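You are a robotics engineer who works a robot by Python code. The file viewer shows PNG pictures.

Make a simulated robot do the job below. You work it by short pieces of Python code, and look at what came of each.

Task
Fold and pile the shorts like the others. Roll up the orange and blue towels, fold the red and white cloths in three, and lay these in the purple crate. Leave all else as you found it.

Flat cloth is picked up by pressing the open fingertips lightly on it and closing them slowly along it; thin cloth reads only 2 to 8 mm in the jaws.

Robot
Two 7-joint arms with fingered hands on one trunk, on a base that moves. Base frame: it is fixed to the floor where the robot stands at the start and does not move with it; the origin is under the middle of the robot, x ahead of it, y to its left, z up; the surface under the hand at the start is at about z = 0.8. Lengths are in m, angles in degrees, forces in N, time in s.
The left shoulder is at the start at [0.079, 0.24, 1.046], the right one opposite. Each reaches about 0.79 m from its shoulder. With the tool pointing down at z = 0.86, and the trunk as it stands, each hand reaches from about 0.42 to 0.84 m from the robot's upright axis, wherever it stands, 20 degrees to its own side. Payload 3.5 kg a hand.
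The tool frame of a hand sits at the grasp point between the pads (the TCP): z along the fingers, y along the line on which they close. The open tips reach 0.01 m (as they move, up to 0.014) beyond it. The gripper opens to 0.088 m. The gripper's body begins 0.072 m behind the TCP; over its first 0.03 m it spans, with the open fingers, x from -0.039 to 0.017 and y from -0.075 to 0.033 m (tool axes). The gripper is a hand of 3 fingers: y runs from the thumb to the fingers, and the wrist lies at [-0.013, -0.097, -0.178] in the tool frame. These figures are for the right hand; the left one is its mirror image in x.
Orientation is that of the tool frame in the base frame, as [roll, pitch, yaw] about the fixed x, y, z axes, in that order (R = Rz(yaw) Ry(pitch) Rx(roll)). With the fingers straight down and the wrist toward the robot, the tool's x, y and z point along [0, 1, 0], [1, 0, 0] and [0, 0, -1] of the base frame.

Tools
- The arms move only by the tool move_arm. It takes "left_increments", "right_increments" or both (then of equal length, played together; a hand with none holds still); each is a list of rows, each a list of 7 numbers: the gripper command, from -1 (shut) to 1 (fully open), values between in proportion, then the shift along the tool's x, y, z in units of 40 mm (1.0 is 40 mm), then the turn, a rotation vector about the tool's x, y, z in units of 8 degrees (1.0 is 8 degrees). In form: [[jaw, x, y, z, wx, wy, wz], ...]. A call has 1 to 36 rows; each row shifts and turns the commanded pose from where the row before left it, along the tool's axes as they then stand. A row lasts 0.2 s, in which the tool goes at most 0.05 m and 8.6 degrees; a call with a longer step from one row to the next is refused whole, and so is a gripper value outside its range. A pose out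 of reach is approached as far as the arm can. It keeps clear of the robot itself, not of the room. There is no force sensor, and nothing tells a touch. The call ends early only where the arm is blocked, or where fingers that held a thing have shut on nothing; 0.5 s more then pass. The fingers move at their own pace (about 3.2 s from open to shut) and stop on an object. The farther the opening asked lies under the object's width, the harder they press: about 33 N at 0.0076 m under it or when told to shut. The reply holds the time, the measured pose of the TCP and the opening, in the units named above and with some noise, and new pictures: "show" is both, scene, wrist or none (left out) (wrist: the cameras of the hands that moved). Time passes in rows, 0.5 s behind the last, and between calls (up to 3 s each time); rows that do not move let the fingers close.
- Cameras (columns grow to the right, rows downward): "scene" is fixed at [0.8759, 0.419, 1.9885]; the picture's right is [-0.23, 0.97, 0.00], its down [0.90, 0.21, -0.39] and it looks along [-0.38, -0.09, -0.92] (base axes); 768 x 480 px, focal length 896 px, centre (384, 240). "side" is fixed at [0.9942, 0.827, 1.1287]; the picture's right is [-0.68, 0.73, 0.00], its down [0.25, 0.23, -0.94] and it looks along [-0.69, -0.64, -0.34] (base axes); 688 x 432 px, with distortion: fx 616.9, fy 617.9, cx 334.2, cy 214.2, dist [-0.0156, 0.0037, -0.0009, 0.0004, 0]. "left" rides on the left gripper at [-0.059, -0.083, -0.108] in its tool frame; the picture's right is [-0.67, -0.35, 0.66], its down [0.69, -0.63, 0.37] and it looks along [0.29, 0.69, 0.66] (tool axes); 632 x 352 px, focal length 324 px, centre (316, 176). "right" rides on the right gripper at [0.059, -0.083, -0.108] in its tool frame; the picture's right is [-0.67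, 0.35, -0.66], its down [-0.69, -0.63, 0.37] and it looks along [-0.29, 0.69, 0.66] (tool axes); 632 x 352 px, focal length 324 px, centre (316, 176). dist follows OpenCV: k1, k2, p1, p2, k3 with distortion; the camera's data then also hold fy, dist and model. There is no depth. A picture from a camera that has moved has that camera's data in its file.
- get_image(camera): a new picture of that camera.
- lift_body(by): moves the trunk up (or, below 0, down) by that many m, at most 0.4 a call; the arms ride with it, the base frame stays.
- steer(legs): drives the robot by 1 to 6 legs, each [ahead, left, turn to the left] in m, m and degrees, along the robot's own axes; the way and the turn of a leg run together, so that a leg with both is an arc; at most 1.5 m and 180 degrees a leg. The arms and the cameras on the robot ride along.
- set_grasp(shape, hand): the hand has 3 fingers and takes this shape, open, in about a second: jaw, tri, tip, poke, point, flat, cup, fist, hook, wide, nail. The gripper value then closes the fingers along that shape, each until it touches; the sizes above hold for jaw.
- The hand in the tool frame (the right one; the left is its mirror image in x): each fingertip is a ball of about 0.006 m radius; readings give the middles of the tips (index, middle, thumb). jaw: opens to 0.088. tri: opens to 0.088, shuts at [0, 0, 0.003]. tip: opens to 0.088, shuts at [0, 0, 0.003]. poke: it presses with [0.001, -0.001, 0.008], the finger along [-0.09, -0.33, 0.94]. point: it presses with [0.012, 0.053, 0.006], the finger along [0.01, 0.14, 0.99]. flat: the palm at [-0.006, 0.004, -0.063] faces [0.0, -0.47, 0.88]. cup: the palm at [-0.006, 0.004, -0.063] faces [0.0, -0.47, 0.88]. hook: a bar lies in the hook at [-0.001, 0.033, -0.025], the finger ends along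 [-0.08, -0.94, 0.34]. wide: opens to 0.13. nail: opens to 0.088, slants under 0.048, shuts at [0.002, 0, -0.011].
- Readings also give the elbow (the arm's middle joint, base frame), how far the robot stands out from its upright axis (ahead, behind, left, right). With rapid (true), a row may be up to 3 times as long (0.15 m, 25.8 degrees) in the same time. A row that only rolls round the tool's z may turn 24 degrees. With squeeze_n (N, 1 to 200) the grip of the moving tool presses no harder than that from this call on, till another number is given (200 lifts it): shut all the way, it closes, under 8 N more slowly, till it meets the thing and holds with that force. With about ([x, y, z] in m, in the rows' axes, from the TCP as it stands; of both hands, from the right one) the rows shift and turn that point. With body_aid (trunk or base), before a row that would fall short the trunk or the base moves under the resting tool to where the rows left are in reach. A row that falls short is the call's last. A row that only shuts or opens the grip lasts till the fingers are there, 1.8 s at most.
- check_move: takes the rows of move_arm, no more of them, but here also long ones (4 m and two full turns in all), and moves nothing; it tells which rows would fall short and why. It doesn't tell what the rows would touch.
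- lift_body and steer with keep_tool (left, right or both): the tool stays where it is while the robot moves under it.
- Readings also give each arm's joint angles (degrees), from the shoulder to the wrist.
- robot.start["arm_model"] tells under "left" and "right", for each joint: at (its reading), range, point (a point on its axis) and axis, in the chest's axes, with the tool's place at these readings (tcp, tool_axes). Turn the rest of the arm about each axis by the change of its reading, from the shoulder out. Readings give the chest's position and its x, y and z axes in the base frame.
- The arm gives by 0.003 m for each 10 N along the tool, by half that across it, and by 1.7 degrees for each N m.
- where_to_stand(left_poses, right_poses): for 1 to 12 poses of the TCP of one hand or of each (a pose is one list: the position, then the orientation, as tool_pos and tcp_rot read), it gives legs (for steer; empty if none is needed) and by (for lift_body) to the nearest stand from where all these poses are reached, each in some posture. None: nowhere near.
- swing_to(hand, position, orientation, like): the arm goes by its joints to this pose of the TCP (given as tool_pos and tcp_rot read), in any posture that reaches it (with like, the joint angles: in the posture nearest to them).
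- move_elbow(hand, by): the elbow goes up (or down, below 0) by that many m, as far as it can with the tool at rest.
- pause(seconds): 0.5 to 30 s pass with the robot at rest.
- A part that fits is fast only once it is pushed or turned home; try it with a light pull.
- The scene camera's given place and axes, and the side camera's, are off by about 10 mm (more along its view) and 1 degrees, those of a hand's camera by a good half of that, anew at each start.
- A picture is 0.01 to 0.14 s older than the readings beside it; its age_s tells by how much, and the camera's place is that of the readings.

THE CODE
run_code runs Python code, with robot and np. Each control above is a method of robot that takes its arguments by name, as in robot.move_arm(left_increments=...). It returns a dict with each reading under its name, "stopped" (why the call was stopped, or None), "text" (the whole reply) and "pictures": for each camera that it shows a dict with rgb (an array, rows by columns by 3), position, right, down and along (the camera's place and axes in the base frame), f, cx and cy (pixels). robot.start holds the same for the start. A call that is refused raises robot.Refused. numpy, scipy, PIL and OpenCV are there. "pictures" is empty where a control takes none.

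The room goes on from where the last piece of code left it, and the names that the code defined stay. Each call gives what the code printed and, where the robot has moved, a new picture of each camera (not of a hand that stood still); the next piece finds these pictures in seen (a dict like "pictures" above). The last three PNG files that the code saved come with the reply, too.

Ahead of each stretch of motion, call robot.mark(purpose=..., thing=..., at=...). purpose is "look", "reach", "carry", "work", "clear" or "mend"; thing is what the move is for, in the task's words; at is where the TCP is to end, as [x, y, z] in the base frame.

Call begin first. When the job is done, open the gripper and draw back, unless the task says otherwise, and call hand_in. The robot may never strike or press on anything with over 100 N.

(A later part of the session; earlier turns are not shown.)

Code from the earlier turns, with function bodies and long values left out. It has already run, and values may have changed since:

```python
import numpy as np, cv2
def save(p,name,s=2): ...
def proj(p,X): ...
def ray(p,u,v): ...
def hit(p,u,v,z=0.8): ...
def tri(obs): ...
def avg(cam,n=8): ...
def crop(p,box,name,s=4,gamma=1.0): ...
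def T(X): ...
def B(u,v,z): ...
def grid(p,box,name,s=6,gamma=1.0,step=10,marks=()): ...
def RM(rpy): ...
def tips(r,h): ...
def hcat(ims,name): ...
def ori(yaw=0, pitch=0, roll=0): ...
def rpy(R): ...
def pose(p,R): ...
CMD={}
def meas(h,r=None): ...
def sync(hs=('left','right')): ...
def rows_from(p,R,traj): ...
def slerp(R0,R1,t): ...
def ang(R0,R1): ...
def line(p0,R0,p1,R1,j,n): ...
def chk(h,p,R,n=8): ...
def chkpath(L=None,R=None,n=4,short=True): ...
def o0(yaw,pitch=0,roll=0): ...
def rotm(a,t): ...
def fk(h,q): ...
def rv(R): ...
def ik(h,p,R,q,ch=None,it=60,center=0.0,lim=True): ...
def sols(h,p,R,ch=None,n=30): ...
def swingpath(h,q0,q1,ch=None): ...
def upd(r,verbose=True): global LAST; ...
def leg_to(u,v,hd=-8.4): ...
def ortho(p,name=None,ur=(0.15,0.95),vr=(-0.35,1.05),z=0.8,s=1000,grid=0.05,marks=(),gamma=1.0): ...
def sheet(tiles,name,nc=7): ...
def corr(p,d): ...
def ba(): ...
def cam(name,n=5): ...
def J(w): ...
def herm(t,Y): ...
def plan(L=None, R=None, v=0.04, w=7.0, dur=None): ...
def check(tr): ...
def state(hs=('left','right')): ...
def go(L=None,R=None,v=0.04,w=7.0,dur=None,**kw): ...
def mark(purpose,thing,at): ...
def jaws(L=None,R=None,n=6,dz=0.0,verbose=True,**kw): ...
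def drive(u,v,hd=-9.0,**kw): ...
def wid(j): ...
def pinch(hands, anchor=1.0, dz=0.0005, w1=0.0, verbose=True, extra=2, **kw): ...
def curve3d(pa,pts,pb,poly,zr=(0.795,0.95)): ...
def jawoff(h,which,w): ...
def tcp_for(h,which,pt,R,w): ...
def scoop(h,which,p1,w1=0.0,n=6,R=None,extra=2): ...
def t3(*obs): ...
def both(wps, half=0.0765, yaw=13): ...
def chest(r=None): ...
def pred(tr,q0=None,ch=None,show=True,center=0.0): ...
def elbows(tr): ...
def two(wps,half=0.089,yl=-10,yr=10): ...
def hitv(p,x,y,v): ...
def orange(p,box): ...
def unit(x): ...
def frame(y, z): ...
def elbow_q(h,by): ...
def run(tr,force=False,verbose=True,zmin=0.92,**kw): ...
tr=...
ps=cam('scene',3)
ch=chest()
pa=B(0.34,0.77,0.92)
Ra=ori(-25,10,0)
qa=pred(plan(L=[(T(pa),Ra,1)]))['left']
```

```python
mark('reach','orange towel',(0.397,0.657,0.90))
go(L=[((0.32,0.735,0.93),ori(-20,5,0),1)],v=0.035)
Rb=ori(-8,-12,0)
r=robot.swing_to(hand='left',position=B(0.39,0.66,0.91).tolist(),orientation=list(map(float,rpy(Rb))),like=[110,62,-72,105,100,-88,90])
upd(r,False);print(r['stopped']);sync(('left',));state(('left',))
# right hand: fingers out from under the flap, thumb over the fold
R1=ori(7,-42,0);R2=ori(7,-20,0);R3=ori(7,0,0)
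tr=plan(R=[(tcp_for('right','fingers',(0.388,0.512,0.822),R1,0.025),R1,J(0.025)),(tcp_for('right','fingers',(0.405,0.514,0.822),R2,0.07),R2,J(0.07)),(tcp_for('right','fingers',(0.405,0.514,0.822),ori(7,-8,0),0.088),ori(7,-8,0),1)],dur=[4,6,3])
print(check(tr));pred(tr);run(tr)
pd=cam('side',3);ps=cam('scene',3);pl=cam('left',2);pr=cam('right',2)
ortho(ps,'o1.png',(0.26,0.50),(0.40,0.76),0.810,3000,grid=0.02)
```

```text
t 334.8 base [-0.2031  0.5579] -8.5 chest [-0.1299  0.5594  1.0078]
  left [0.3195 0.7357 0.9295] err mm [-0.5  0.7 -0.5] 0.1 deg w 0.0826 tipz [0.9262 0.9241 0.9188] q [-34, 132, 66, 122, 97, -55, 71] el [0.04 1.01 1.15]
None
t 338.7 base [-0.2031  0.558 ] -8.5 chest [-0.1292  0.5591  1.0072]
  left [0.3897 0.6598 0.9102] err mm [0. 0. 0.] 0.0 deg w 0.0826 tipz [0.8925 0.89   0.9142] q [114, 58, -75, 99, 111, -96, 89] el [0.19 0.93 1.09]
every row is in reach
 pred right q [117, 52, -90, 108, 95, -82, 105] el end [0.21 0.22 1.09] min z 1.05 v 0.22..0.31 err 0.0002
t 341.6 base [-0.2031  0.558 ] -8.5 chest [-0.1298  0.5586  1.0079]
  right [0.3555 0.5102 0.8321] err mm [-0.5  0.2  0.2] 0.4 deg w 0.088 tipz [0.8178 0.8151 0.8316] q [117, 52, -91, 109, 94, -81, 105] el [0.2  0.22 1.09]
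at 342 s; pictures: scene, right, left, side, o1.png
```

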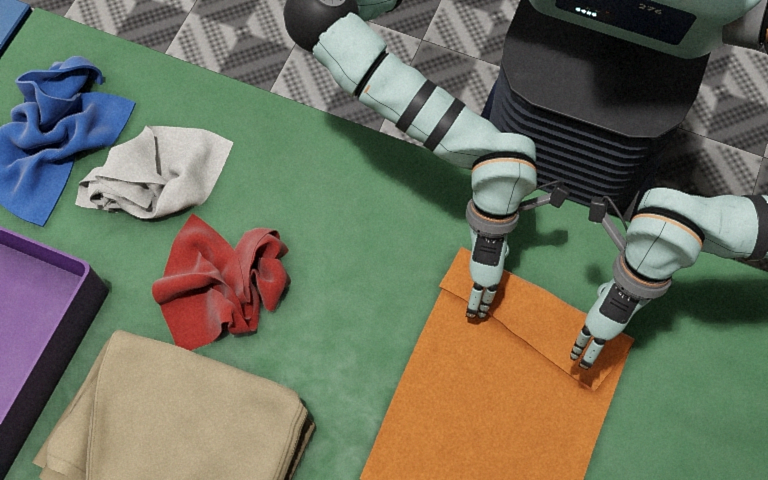

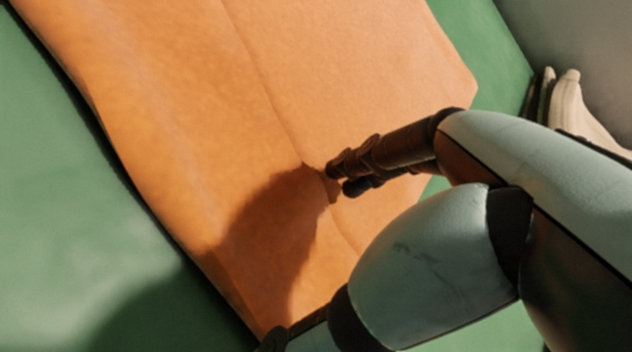

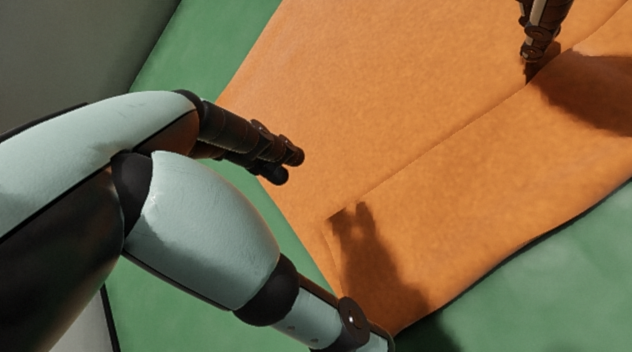

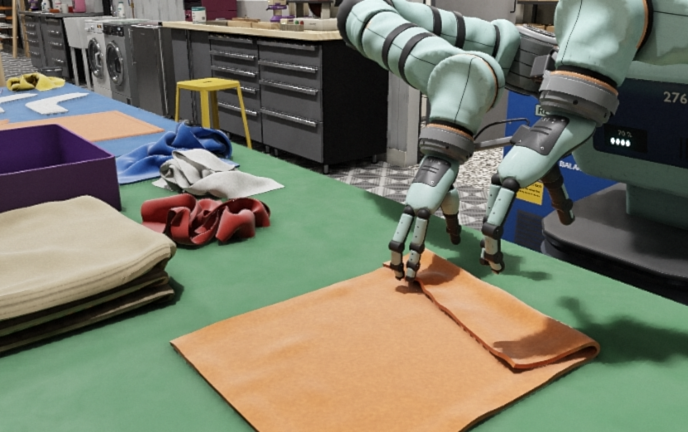

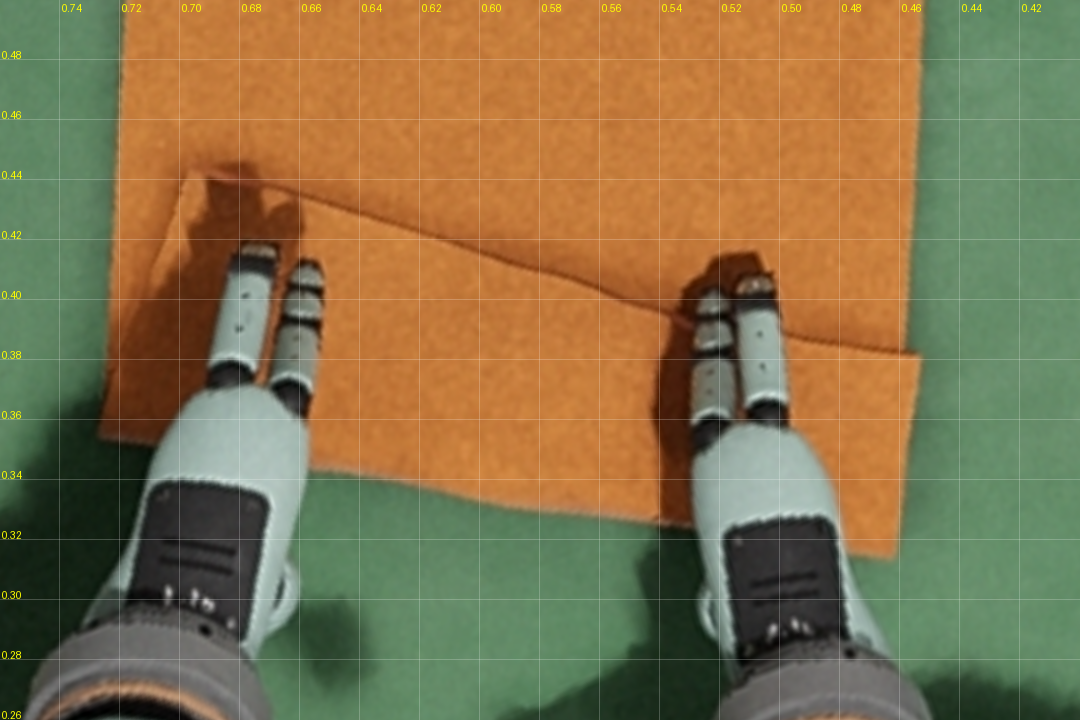

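```python
def fp(h,pt,yaw,pit,w,which='fingers',roll=0):
    Q=ori(yaw,pit,roll);return (tcp_for(h,which,pt,Q,w),Q,J(w))
mark('work','orange towel',(0.355,0.585,0.815))
zf=0.8113
tr=plan(L=[fp('left',(0.449,0.658,0.83),-11,-12,0.088),fp('left',(0.448,0.658,zf),-11,-12,0.088),fp('left',(0.425,0.659,zf),-11,-11,0.088),fp('left',(0.403,0.660,zf),-11,-3,0.088),fp('left',(0.400,0.660,zf),-11,1,0.088)],
        R=[fp('right',(0.405,0.513,0.82),9,-6,0.088),fp('right',(0.404,0.512,0.815),11,-3,0.088),fp('right',(0.403,0.512,zf),11,0,0.088),fp('right',(0.401,0.512,zf),11,1,0.088),fp('right',(0.399,0.512,zf),11,1,0.088)],v=[0.03,0.012,0.012,0.012,0.01],w=5)
print(check(tr),len(tr['left']));pred(tr)
if run(tr):
    pd=cam('side',3);ps=cam('scene',3)
    ortho(ps,'o1.png',(0.26,0.50),(0.40,0.76),0.810,3000,grid=0.02);grid(pd,(380,200,660,400),'s.png',4.5,1.2,20)
```

```text
every row is in reach 10
 pred left q [98, 64, -77, 122, 77, -84, 101] el end [0.17 0.97 1.03] min z 1.03 v 0.93..0.97 err 0.0012
 pred right q [113, 54, -92, 117, 78, -79, 111] el end [0.2  0.2  1.07] min z 1.07 v 0.20..0.22 err 0.0012
t 344.0 base [-0.2031  0.5579] -8.5 chest [-0.13    0.5589  1.008 ]
  left [0.3508 0.6676 0.8134] err mm [ 0.3  0.  -0. ] 0.6 deg w 0.0819 tipz [0.8069 0.8061 0.806 ] q [98, 64, -76, 122, 77, -84, 101] el [0.17 0.97 1.03]
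  right [0.3495 0.5045 0.8136] err mm [-0.   0.1  0.2] 0.2 deg w 0.088 tipz [0.8067 0.8043 0.8053] q [113, 55, -91, 118, 78, -80, 111] el [0.2  0.2  1.07]
at 344 s; pictures: scene, right, left, side, o1.png, s.png
```

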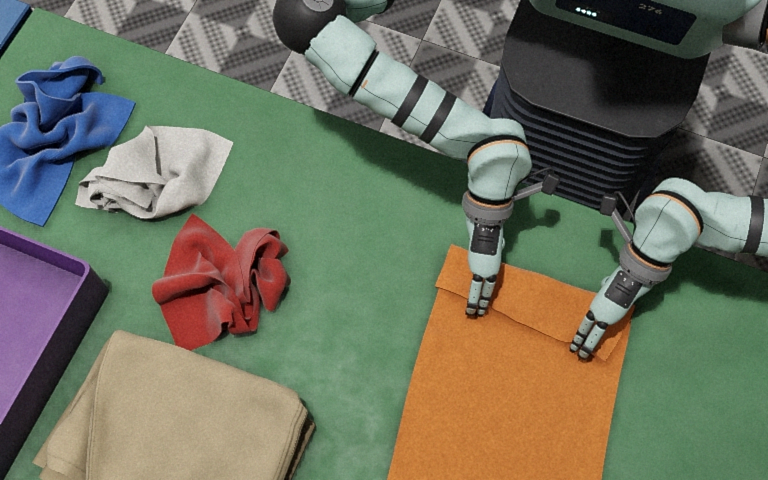

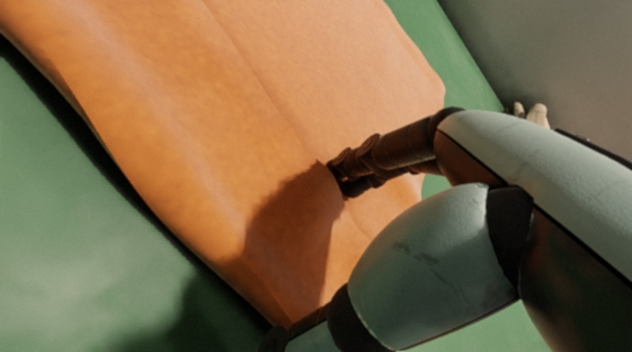

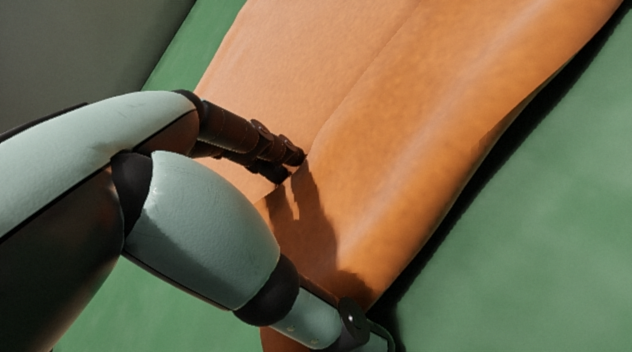

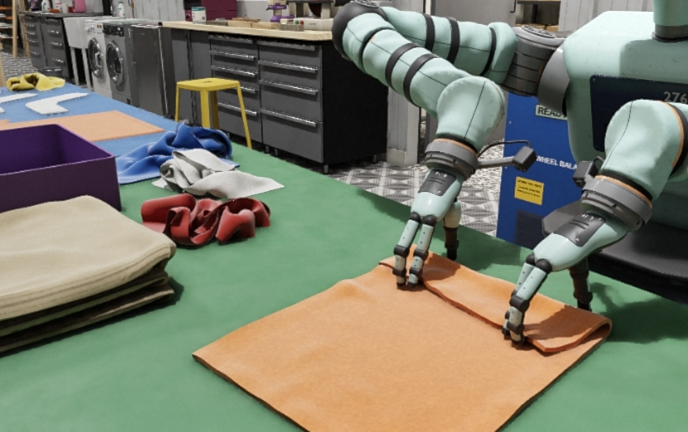

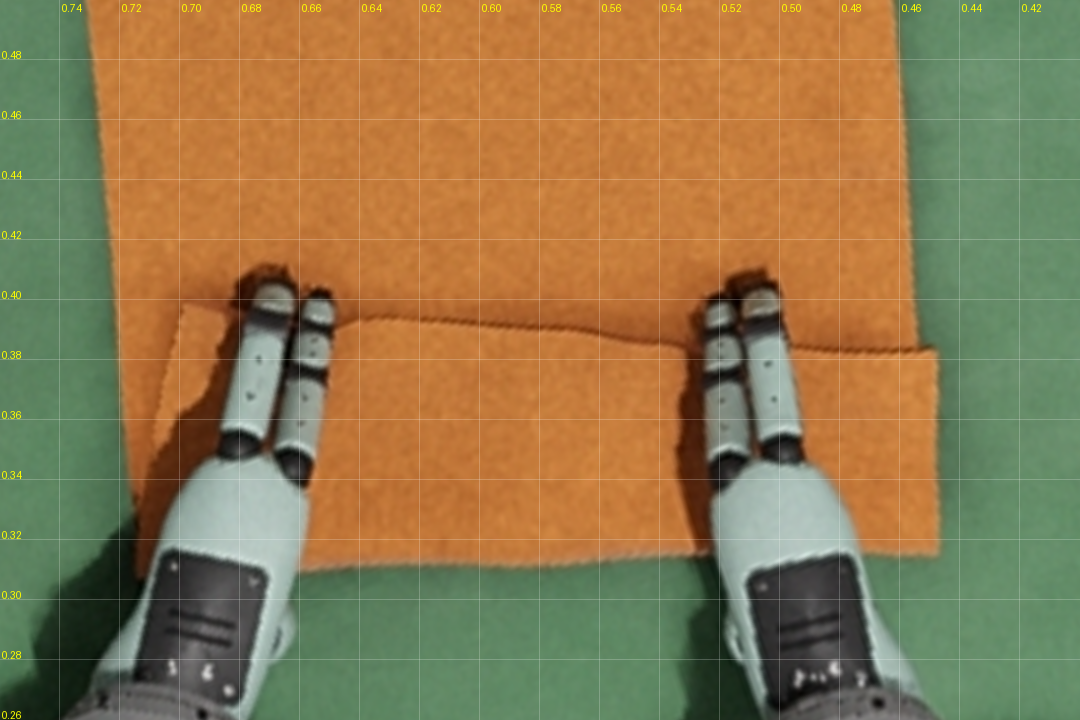

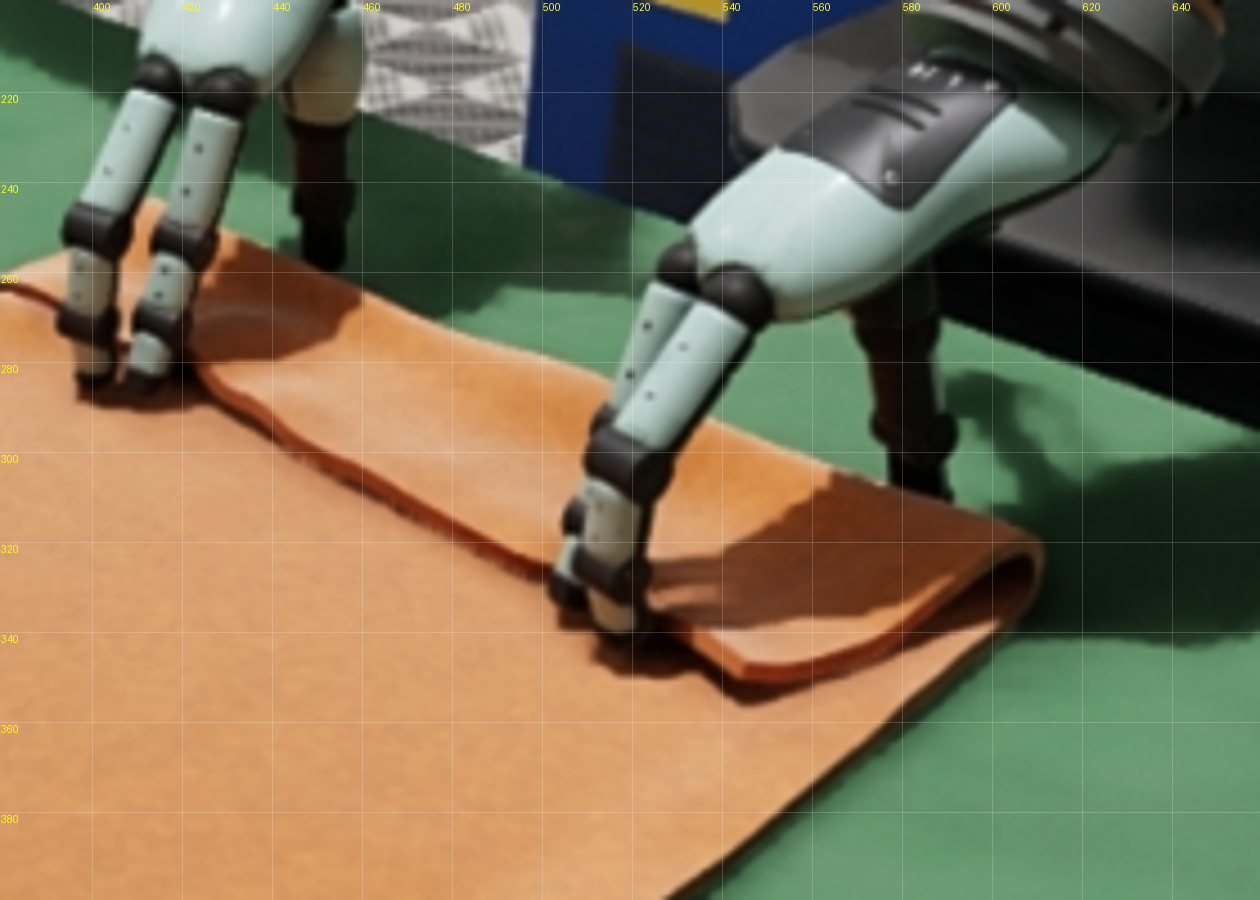

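```python
pl=cam('left',5);pr=cam('right',5)
crop(pl,(230,90,380,230),'l.png',7,1.5);crop(pr,(260,100,410,240),'r.png',7,1.5)
eg2=proj(ps,np.array([B(u,v,0.81) for u,v in [(0.398,0.699),(0.395,0.68),(0.392,0.645),(0.394,0.63),(0.39,0.57),(0.385,0.535),(0.383,0.45)]]))
curve3d(pd,[(545,349),(535,342),(525,335),(500,326),(470,311),(440,294),(425,284),(385,264)],ps,eg2,zr=(0.795,0.84))
```

```text
(545, 349) [0.3969 0.6947 0.809 ] 0.1
(535, 342) [0.3957 0.6827 0.8105] 0.2
(525, 335) [0.3952 0.6708 0.8125] 0.1
(500, 326) [0.3917 0.639  0.807 ] 0.1
(470, 311) [0.3913 0.5997 0.8075] 0.2
(440, 294) [0.3864 0.5527 0.8075] 0.3
(425, 284) [0.3854 0.5286 0.8105] 0.3
(385, 264) [0.3829 0.4586 0.8105] 0.4
at 344 s; pictures: l.png, r.png
```

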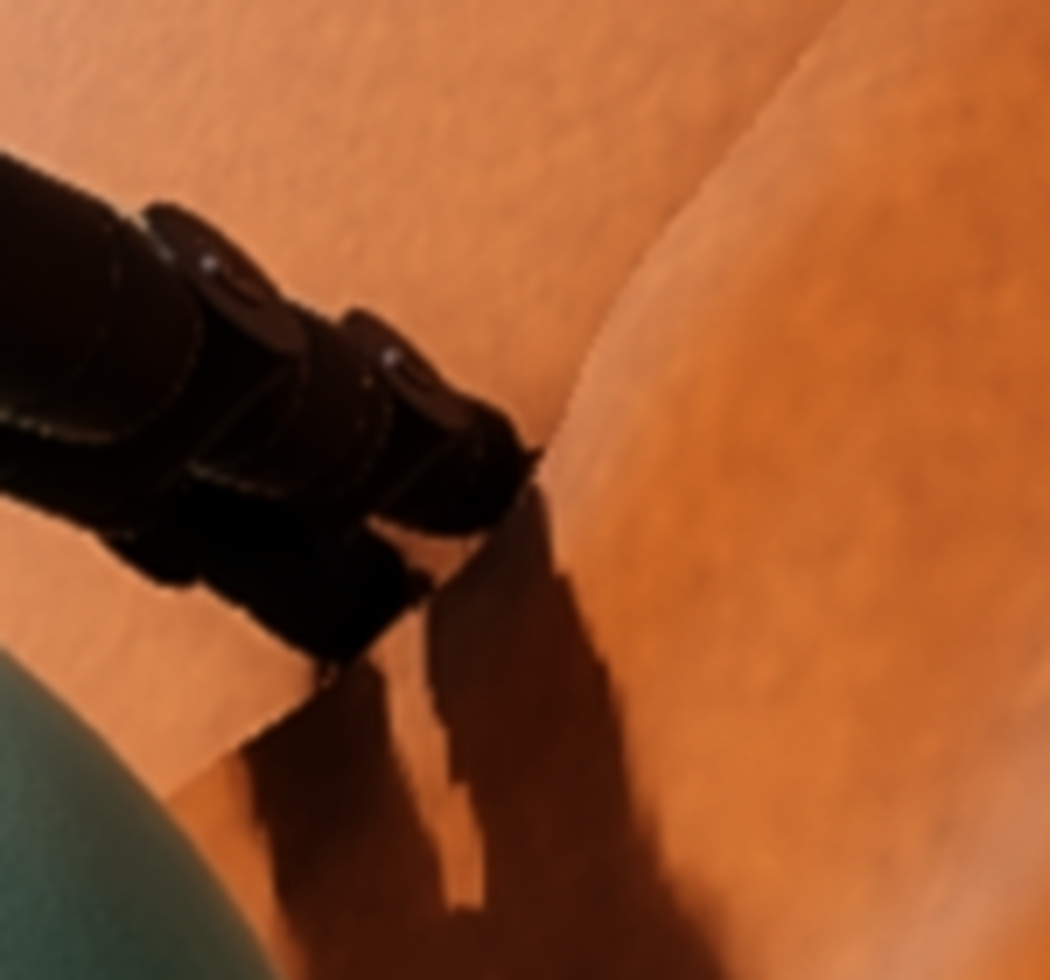

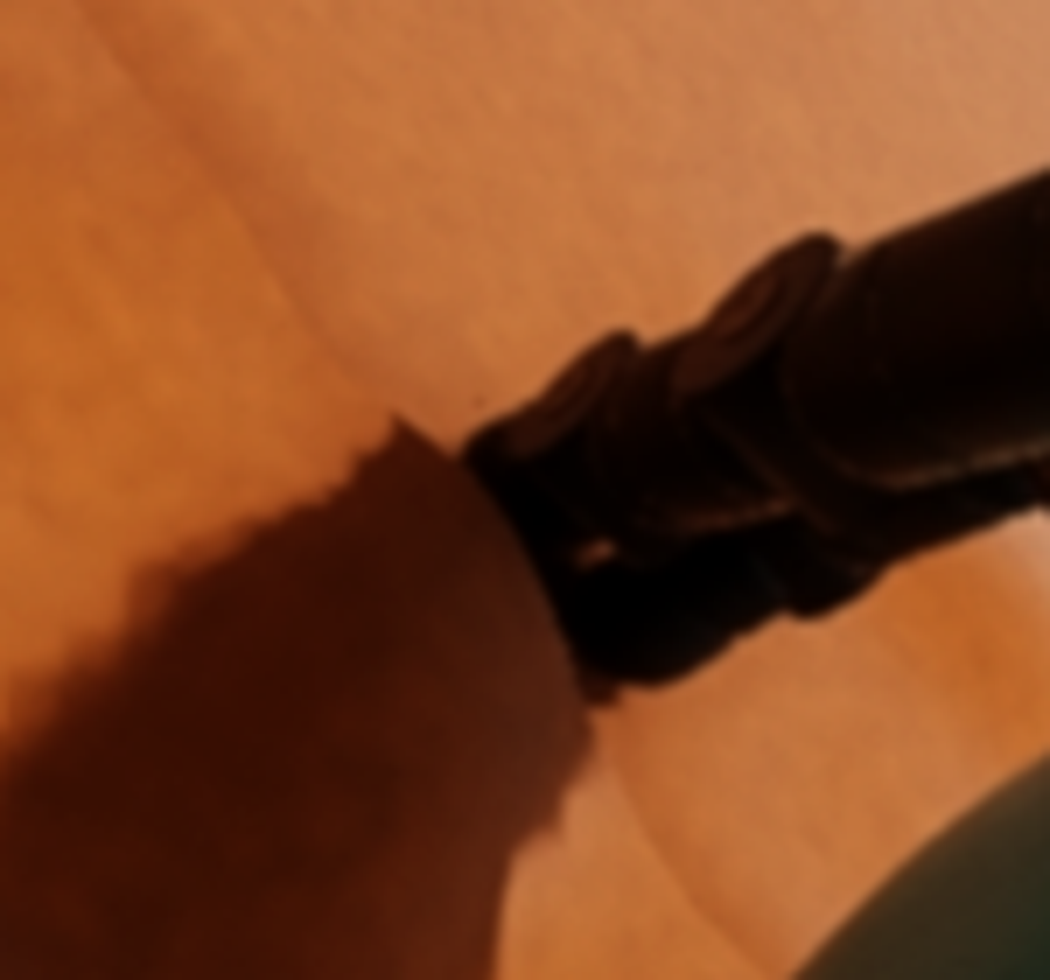

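```python
zf=0.8118
tr=plan(L=[fp('left',(0.399,0.658,0.823),-11,8,0.082),fp('left',(0.394,0.658,0.821),-11,8,0.078),fp('left',(0.3935,0.658,zf),-11,2,0.078)],
        R=[fp('right',(0.398,0.510,0.827),11,10,0.085),fp('right',(0.390,0.510,0.825),11,10,0.076),fp('right',(0.3885,0.510,zf),11,2,0.075)],dur=[2,2,3])
run(tr)
n=7
def closeto(h,yaw,f0,f1,w0,w1,p0,p1,n):
    out=[]
    for k in range(1,n+1):
        t=k/n;p,Q,j=fp(h,np.array(f0)*(1-t)+np.array(f1)*t,yaw,p0+(p1-p0)*t,w0+(w1-w0)*t);out.append((B(*p),Q,j))
    return out
tr={'left':closeto('left',-11,(0.3935,0.658,zf),(0.360,0.658,zf-0.0005),0.078,0.042,2,3,n),'right':closeto('right',11,(0.3885,0.510,zf),(0.360,0.510,zf-0.0005),0.075,0.042,2,3,n)}
run(tr)
pd=cam('side',3);pl=cam('left',2);pr=cam('right',2);grid(pd,(380,200,660,400),'s.png',4.5,1.2,20)
```

```text
t 346.1 base [-0.2031  0.5579] -8.5 chest [-0.1304  0.5588  1.0079]
  left [0.3483 0.6646 0.813 ] err mm [-0.6  0.  -0.2] 0.4 deg w 0.0659 tipz [0.8043 0.8052 0.8029] q [97, 64, -76, 123, 76, -85, 103] el [0.17 0.97 1.02]
  right [0.3448 0.5035 0.8142] err mm [-0.5 -0.1  0.9] 0.4 deg w 0.0768 tipz [0.8048 0.806  0.8037] q [113, 56, -92, 120, 75, -80, 114] el [0.2  0.2  1.08]
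t 348.1 base [-0.2031  0.558 ] -8.5 chest [-0.1302  0.5589  1.0079]
  left [0.3329 0.6616 0.8133] err mm [-0.1  0.4  0.4] 0.5 deg w 0.0397 tipz [0.8051 0.8052 0.8033] q [97, 64, -76, 127, 74, -87, 107] el [0.17 0.98 1.02]
  right [0.3323 0.5062 0.8132] err mm [-0.7 -0.6  0.3] 0.3 deg w 0.0397 tipz [0.8046 0.8061 0.8022] q [113, 55, -92, 123, 75, -82, 117] el [0.2  0.2  1.08]
at 348 s; pictures: scene, right, left, side, s.png
```

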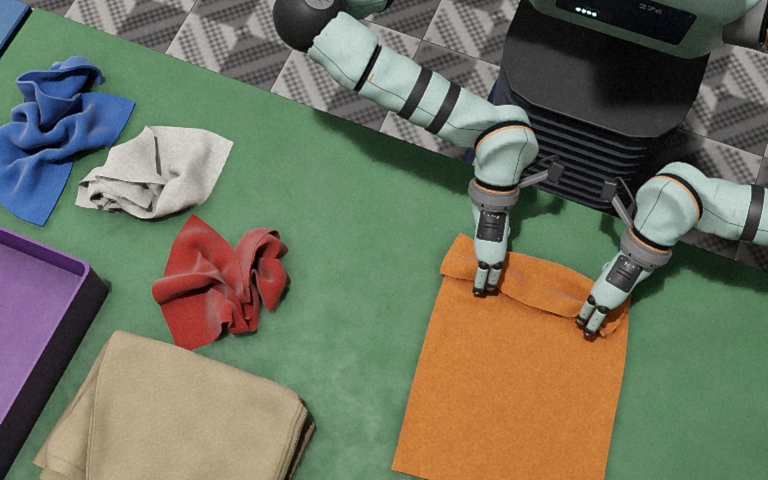

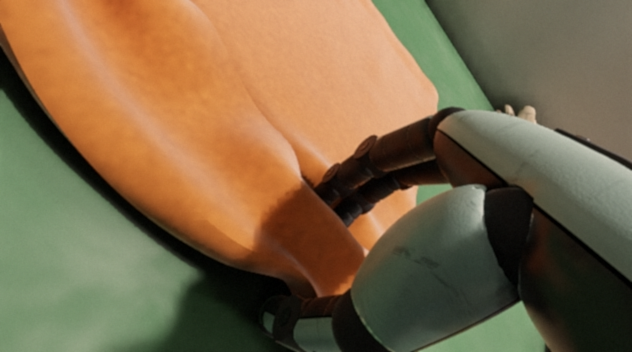

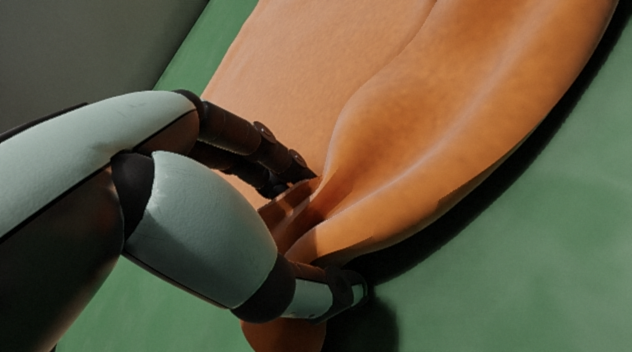

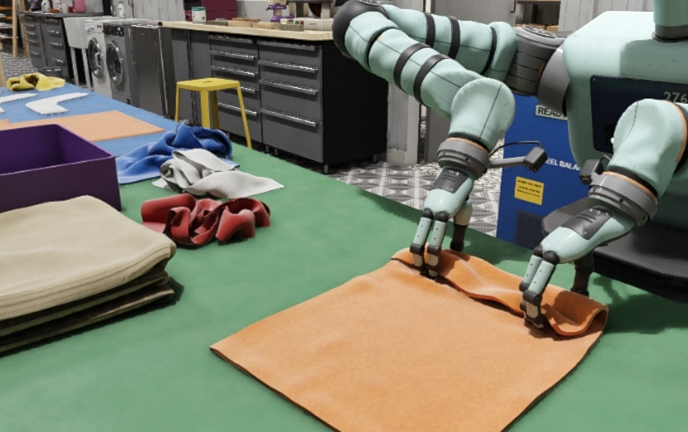

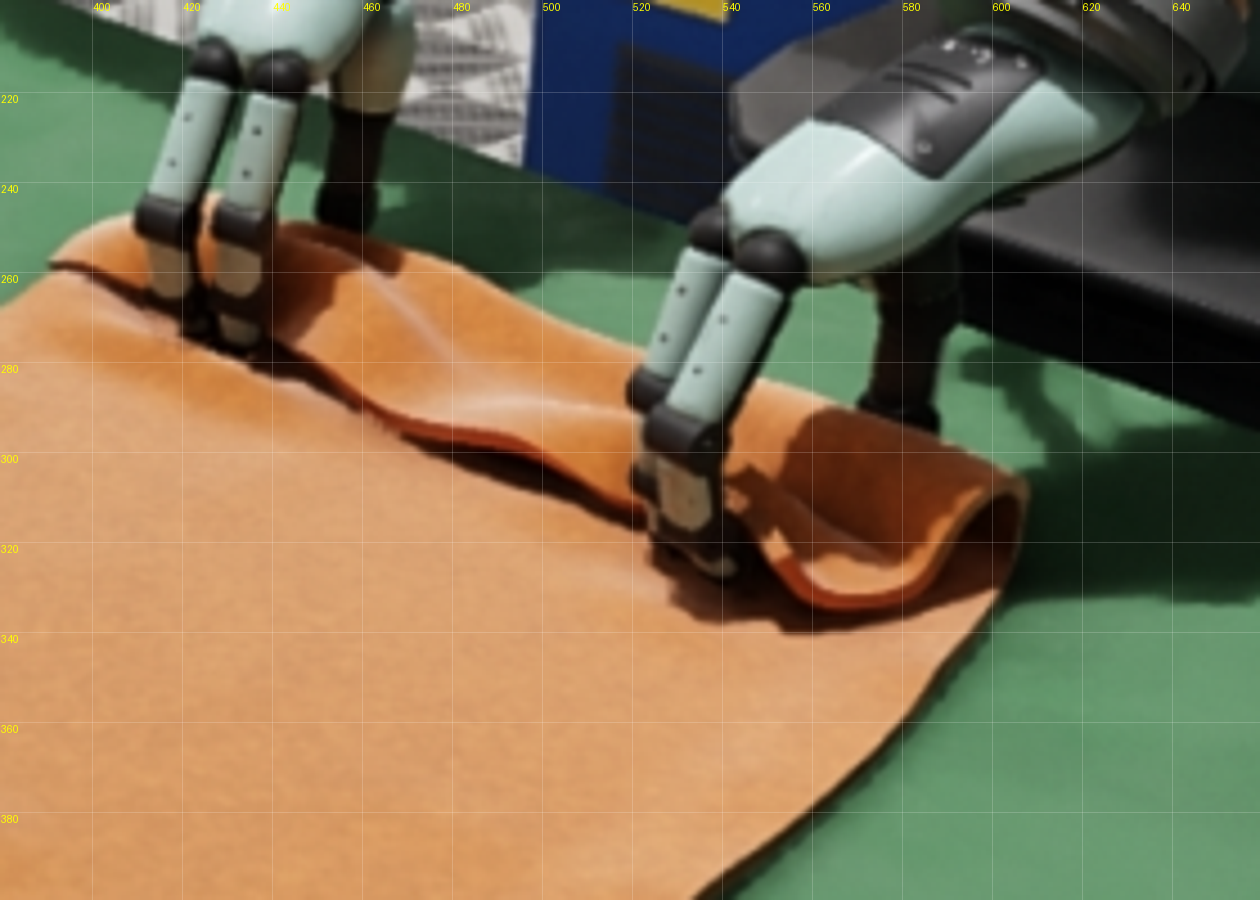

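```python
tr={'left':closeto('left',-11,(0.360,0.658,0.8115),(0.343,0.658,0.8135),0.042,0.007,3,3,6),'right':closeto('right',11,(0.360,0.510,0.8115),(0.343,0.510,0.8135),0.042,0.005,3,3,6)}
for h in tr: tr[h]+=[tr[h][-1]]
run(tr,squeeze_n=7)
pd=cam('side',2);grid(pd,(380,200,660,400),'s0.png',4.5,1.2,20)
def pair(wps,vl=0.660,vr=0.508,yaw=11):
    # wps: (u,z,pitch,jaw[,dv])
    return dict(L=[((w[0],vl+(w[4] if len(w)>4 else 0),w[1]),ori(-yaw,w[2]),w[3]) for w in wps],R=[((w[0],vr+(w[4] if len(w)>4 else 0),w[1]),ori(yaw,w[2]),w[3]) for w in wps])
tr=plan(**pair([(0.340,0.828,-15,None),(0.352,0.835,-40,None),(0.364,0.833,-62,None)]),v=0.012,w=7)
print(check(tr),len(tr['left']));pred(tr)
if run(tr):
    pd=cam('side',2);grid(pd,(380,200,660,400),'s.png',4.5,1.2,20)
```

```text
t 350.4 base [-0.2031  0.5579] -8.5 chest [-0.1299  0.5589  1.0078]
  left [0.3333 0.6578 0.8158] err mm [ 0.1 -0.1 -0.2] 0.5 deg w 0.0163 tipz [0.8076 0.8076 0.8088] q [98, 64, -76, 127, 75, -88, 107] el [0.17 0.97 1.03]
  right [0.3335 0.5102 0.8162] err mm [-0.6 -0.1  0.1] 0.3 deg w 0.0144 tipz [0.8075 0.8075 0.8091] q [114, 55, -92, 122, 76, -82, 117] el [0.2  0.2  1.08]
every row is in reach 11
 pred left q [111, 32, -90, 47, 164, -132, 75] el end [0.23 0.8  1.03] min z 1.03 v 0.80..0.97 err 0.0003
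 pred right q [111, 21, -86, 35, 164, -138, 79] el end [0.23 0.37 1.02] min z 1.02 v 0.21..0.37 err 0.0006
t 353.8 base [-0.2031  0.5579] -8.5 chest [-0.129   0.5588  1.008 ]
  left [0.3655 0.6615 0.834 ] err mm [1.5 1.5 1. ] 3.1 deg w 0.0074 tipz [0.8191 0.8187 0.8352] q [110, 34, -88, 49, 164, -130, 75] el [0.23 0.81 1.03]
  right [0.3675 0.5075 0.8337] err mm [ 3.5 -0.5  0.7] 3.3 deg w 0.0096 tipz [0.8201 0.8185 0.8361] q [111, 24, -85, 40, 163, -132, 77] el [0.23 0.35 1.03]
at 354 s; pictures: scene, right, left, side, s0.png, s.png
```

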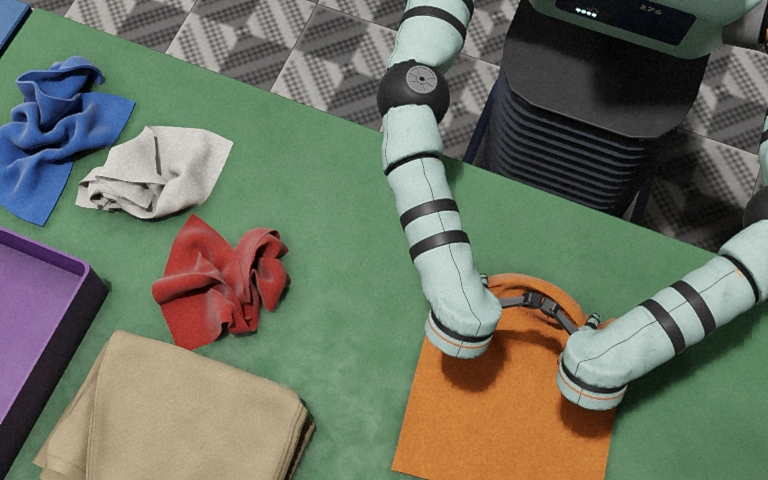

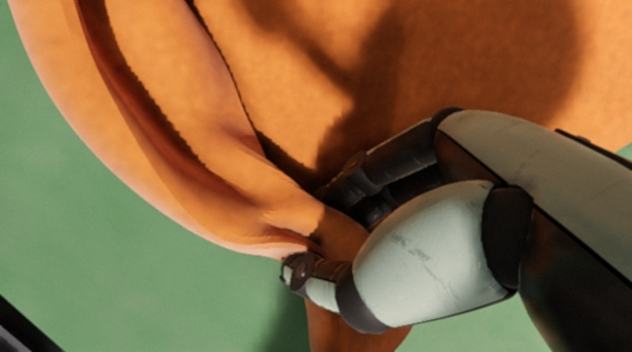

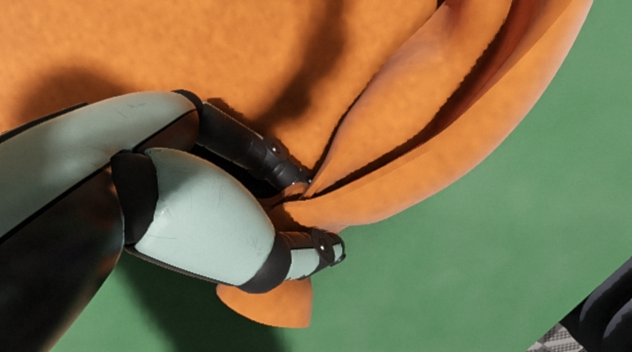

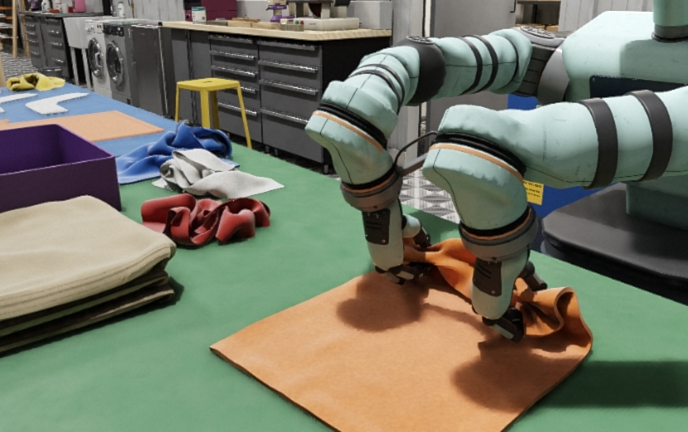

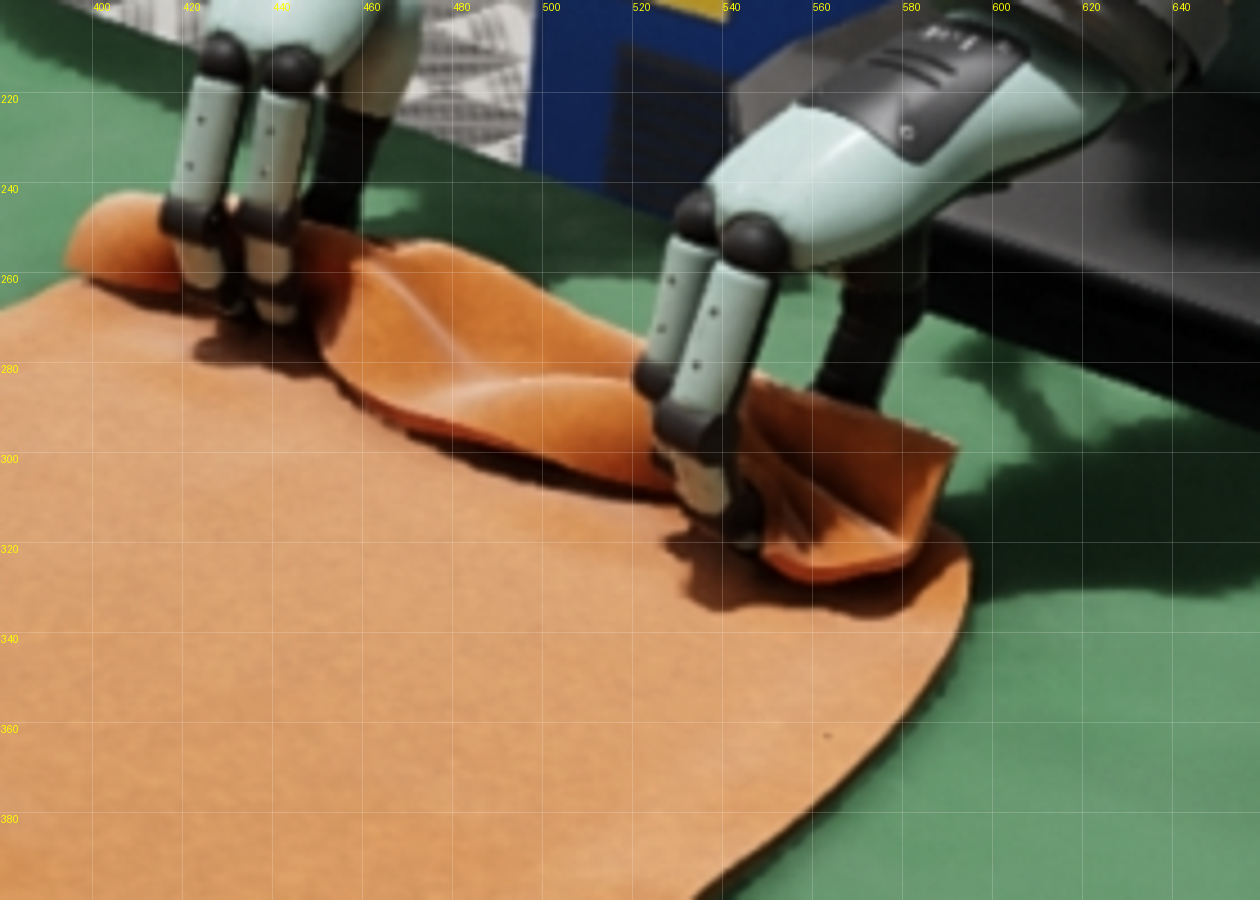

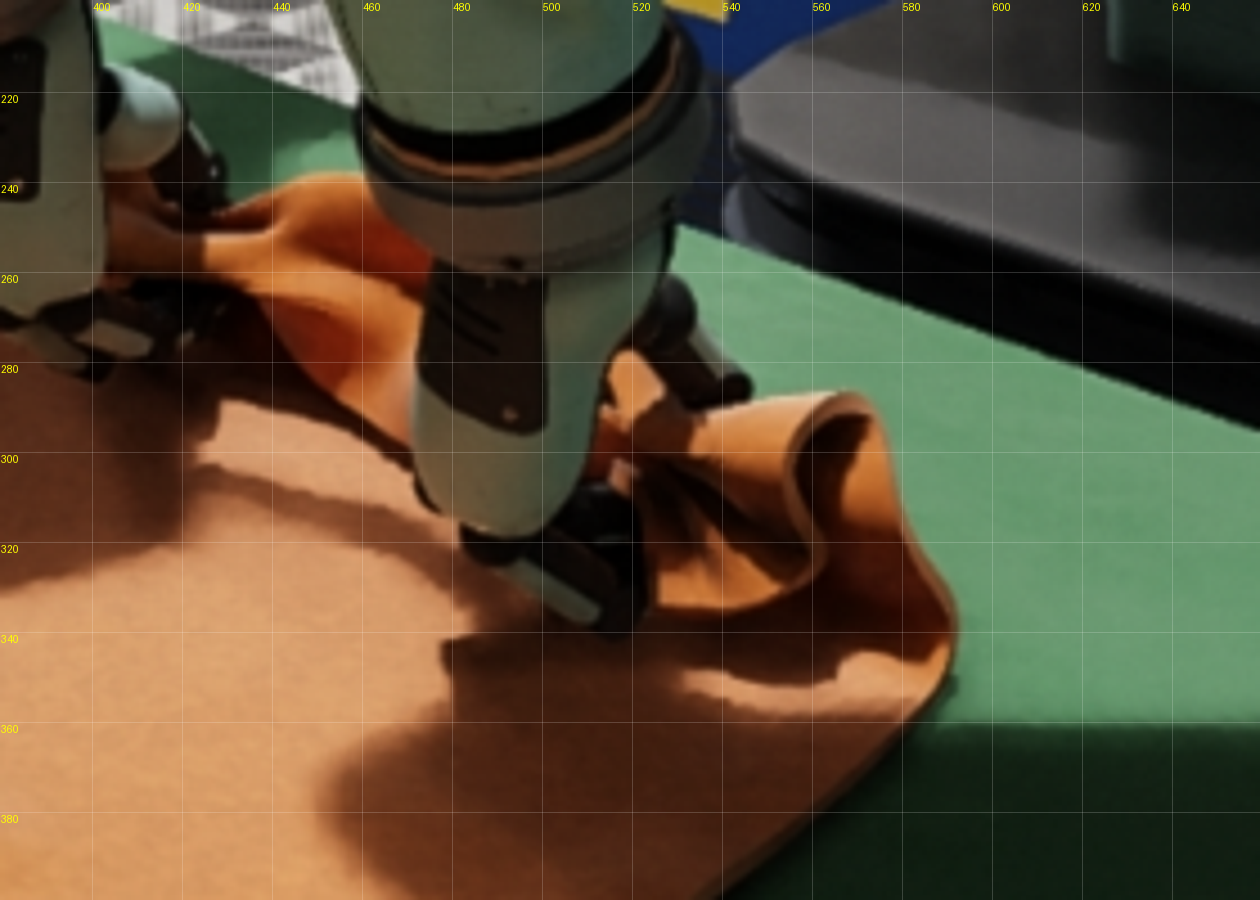

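```python
def camgap(tr):
    n=len(next(iter(tr.values())));out=[]
    for i in range(n):
        c=[]
        for h,s in (('left',-1),('right',1)):
            p,Q=(tr[h][i][:2] if h in tr else CMD[h]);c.append(p+Q@np.array([s*0.062,-0.086,-0.115]))
        out.append(np.linalg.norm(c[0]-c[1]))
    return np.array(out)
mark('mend','orange towel',(0.345,0.585,0.90))
tr=plan(**pair([(0.352,0.833,-35,None),(0.342,0.822,-8,None)]),v=0.012,w=8);print(camgap(tr).round(3))
run(tr,verbose=False)
tr=plan(**pair([(0.345,0.823,-8,J(0.02)),(0.35,0.826,-8,J(0.04)),(0.352,0.84,-8,J(0.055))]),dur=[2,2,2]);run(tr,verbose=False,squeeze_n=20)
tr=plan(L=[((0.352,0.67,0.88),ori(-20,-3,0),J(0.05)),((0.355,0.745,0.90),ori(-60,15,0),J(0.04))],R=[((0.352,0.498,0.88),ori(20,-3,0),J(0.05)),((0.355,0.42,0.90),ori(60,15,0),J(0.04))],v=0.03)
print(camgap(tr).round(3));pred(tr);run(tr)
pd=cam('side',4);ps=cam('scene',4);pl=cam('left',3);pr=cam('right',3)
ortho(ps,'o1.png',(0.24,0.50),(0.40,0.76),0.812,3000,grid=0.02);grid(pd,(380,200,660,400),'s.png',4.5,1.2,20)
```

```text
[0.009 0.014 0.022 0.029 0.035 0.042 0.049 0.055 0.057]
[0.077 0.113 0.156 0.209 0.266 0.324 0.376 0.419 0.448 0.458]
 pred left q [80, 87, -53, 112, 127, -49, -9] el end [0.08 1.06 1.04] min z 1.04 v 0.96..1.06 err 0.0015
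 pred right q [81, 78, -49, 113, 114, -52, 6] el end [0.11 0.08 1.01] min z 1.01 v 0.08..0.20 err 0.0015
t 360.6 base [-0.2031  0.558 ] -8.5 chest [-0.1303  0.5588  1.0079]
  left [0.3551 0.7453 0.9   ] err mm [0.1 0.3 0. ] 0.4 deg w 0.0397 tipz [0.898  0.8978 0.8839] q [79, 86, -51, 112, 126, -50, -8] el [0.07 1.06 1.03]
  right [0.3549 0.4202 0.9005] err mm [-0.1  0.2  0.5] 0.2 deg w 0.0397 tipz [0.8986 0.8979 0.8858] q [80, 78, -49, 114, 114, -53, 6] el [0.1  0.08 1.01]
at 361 s; pictures: scene, right, left, side, o1.png, s.png
```

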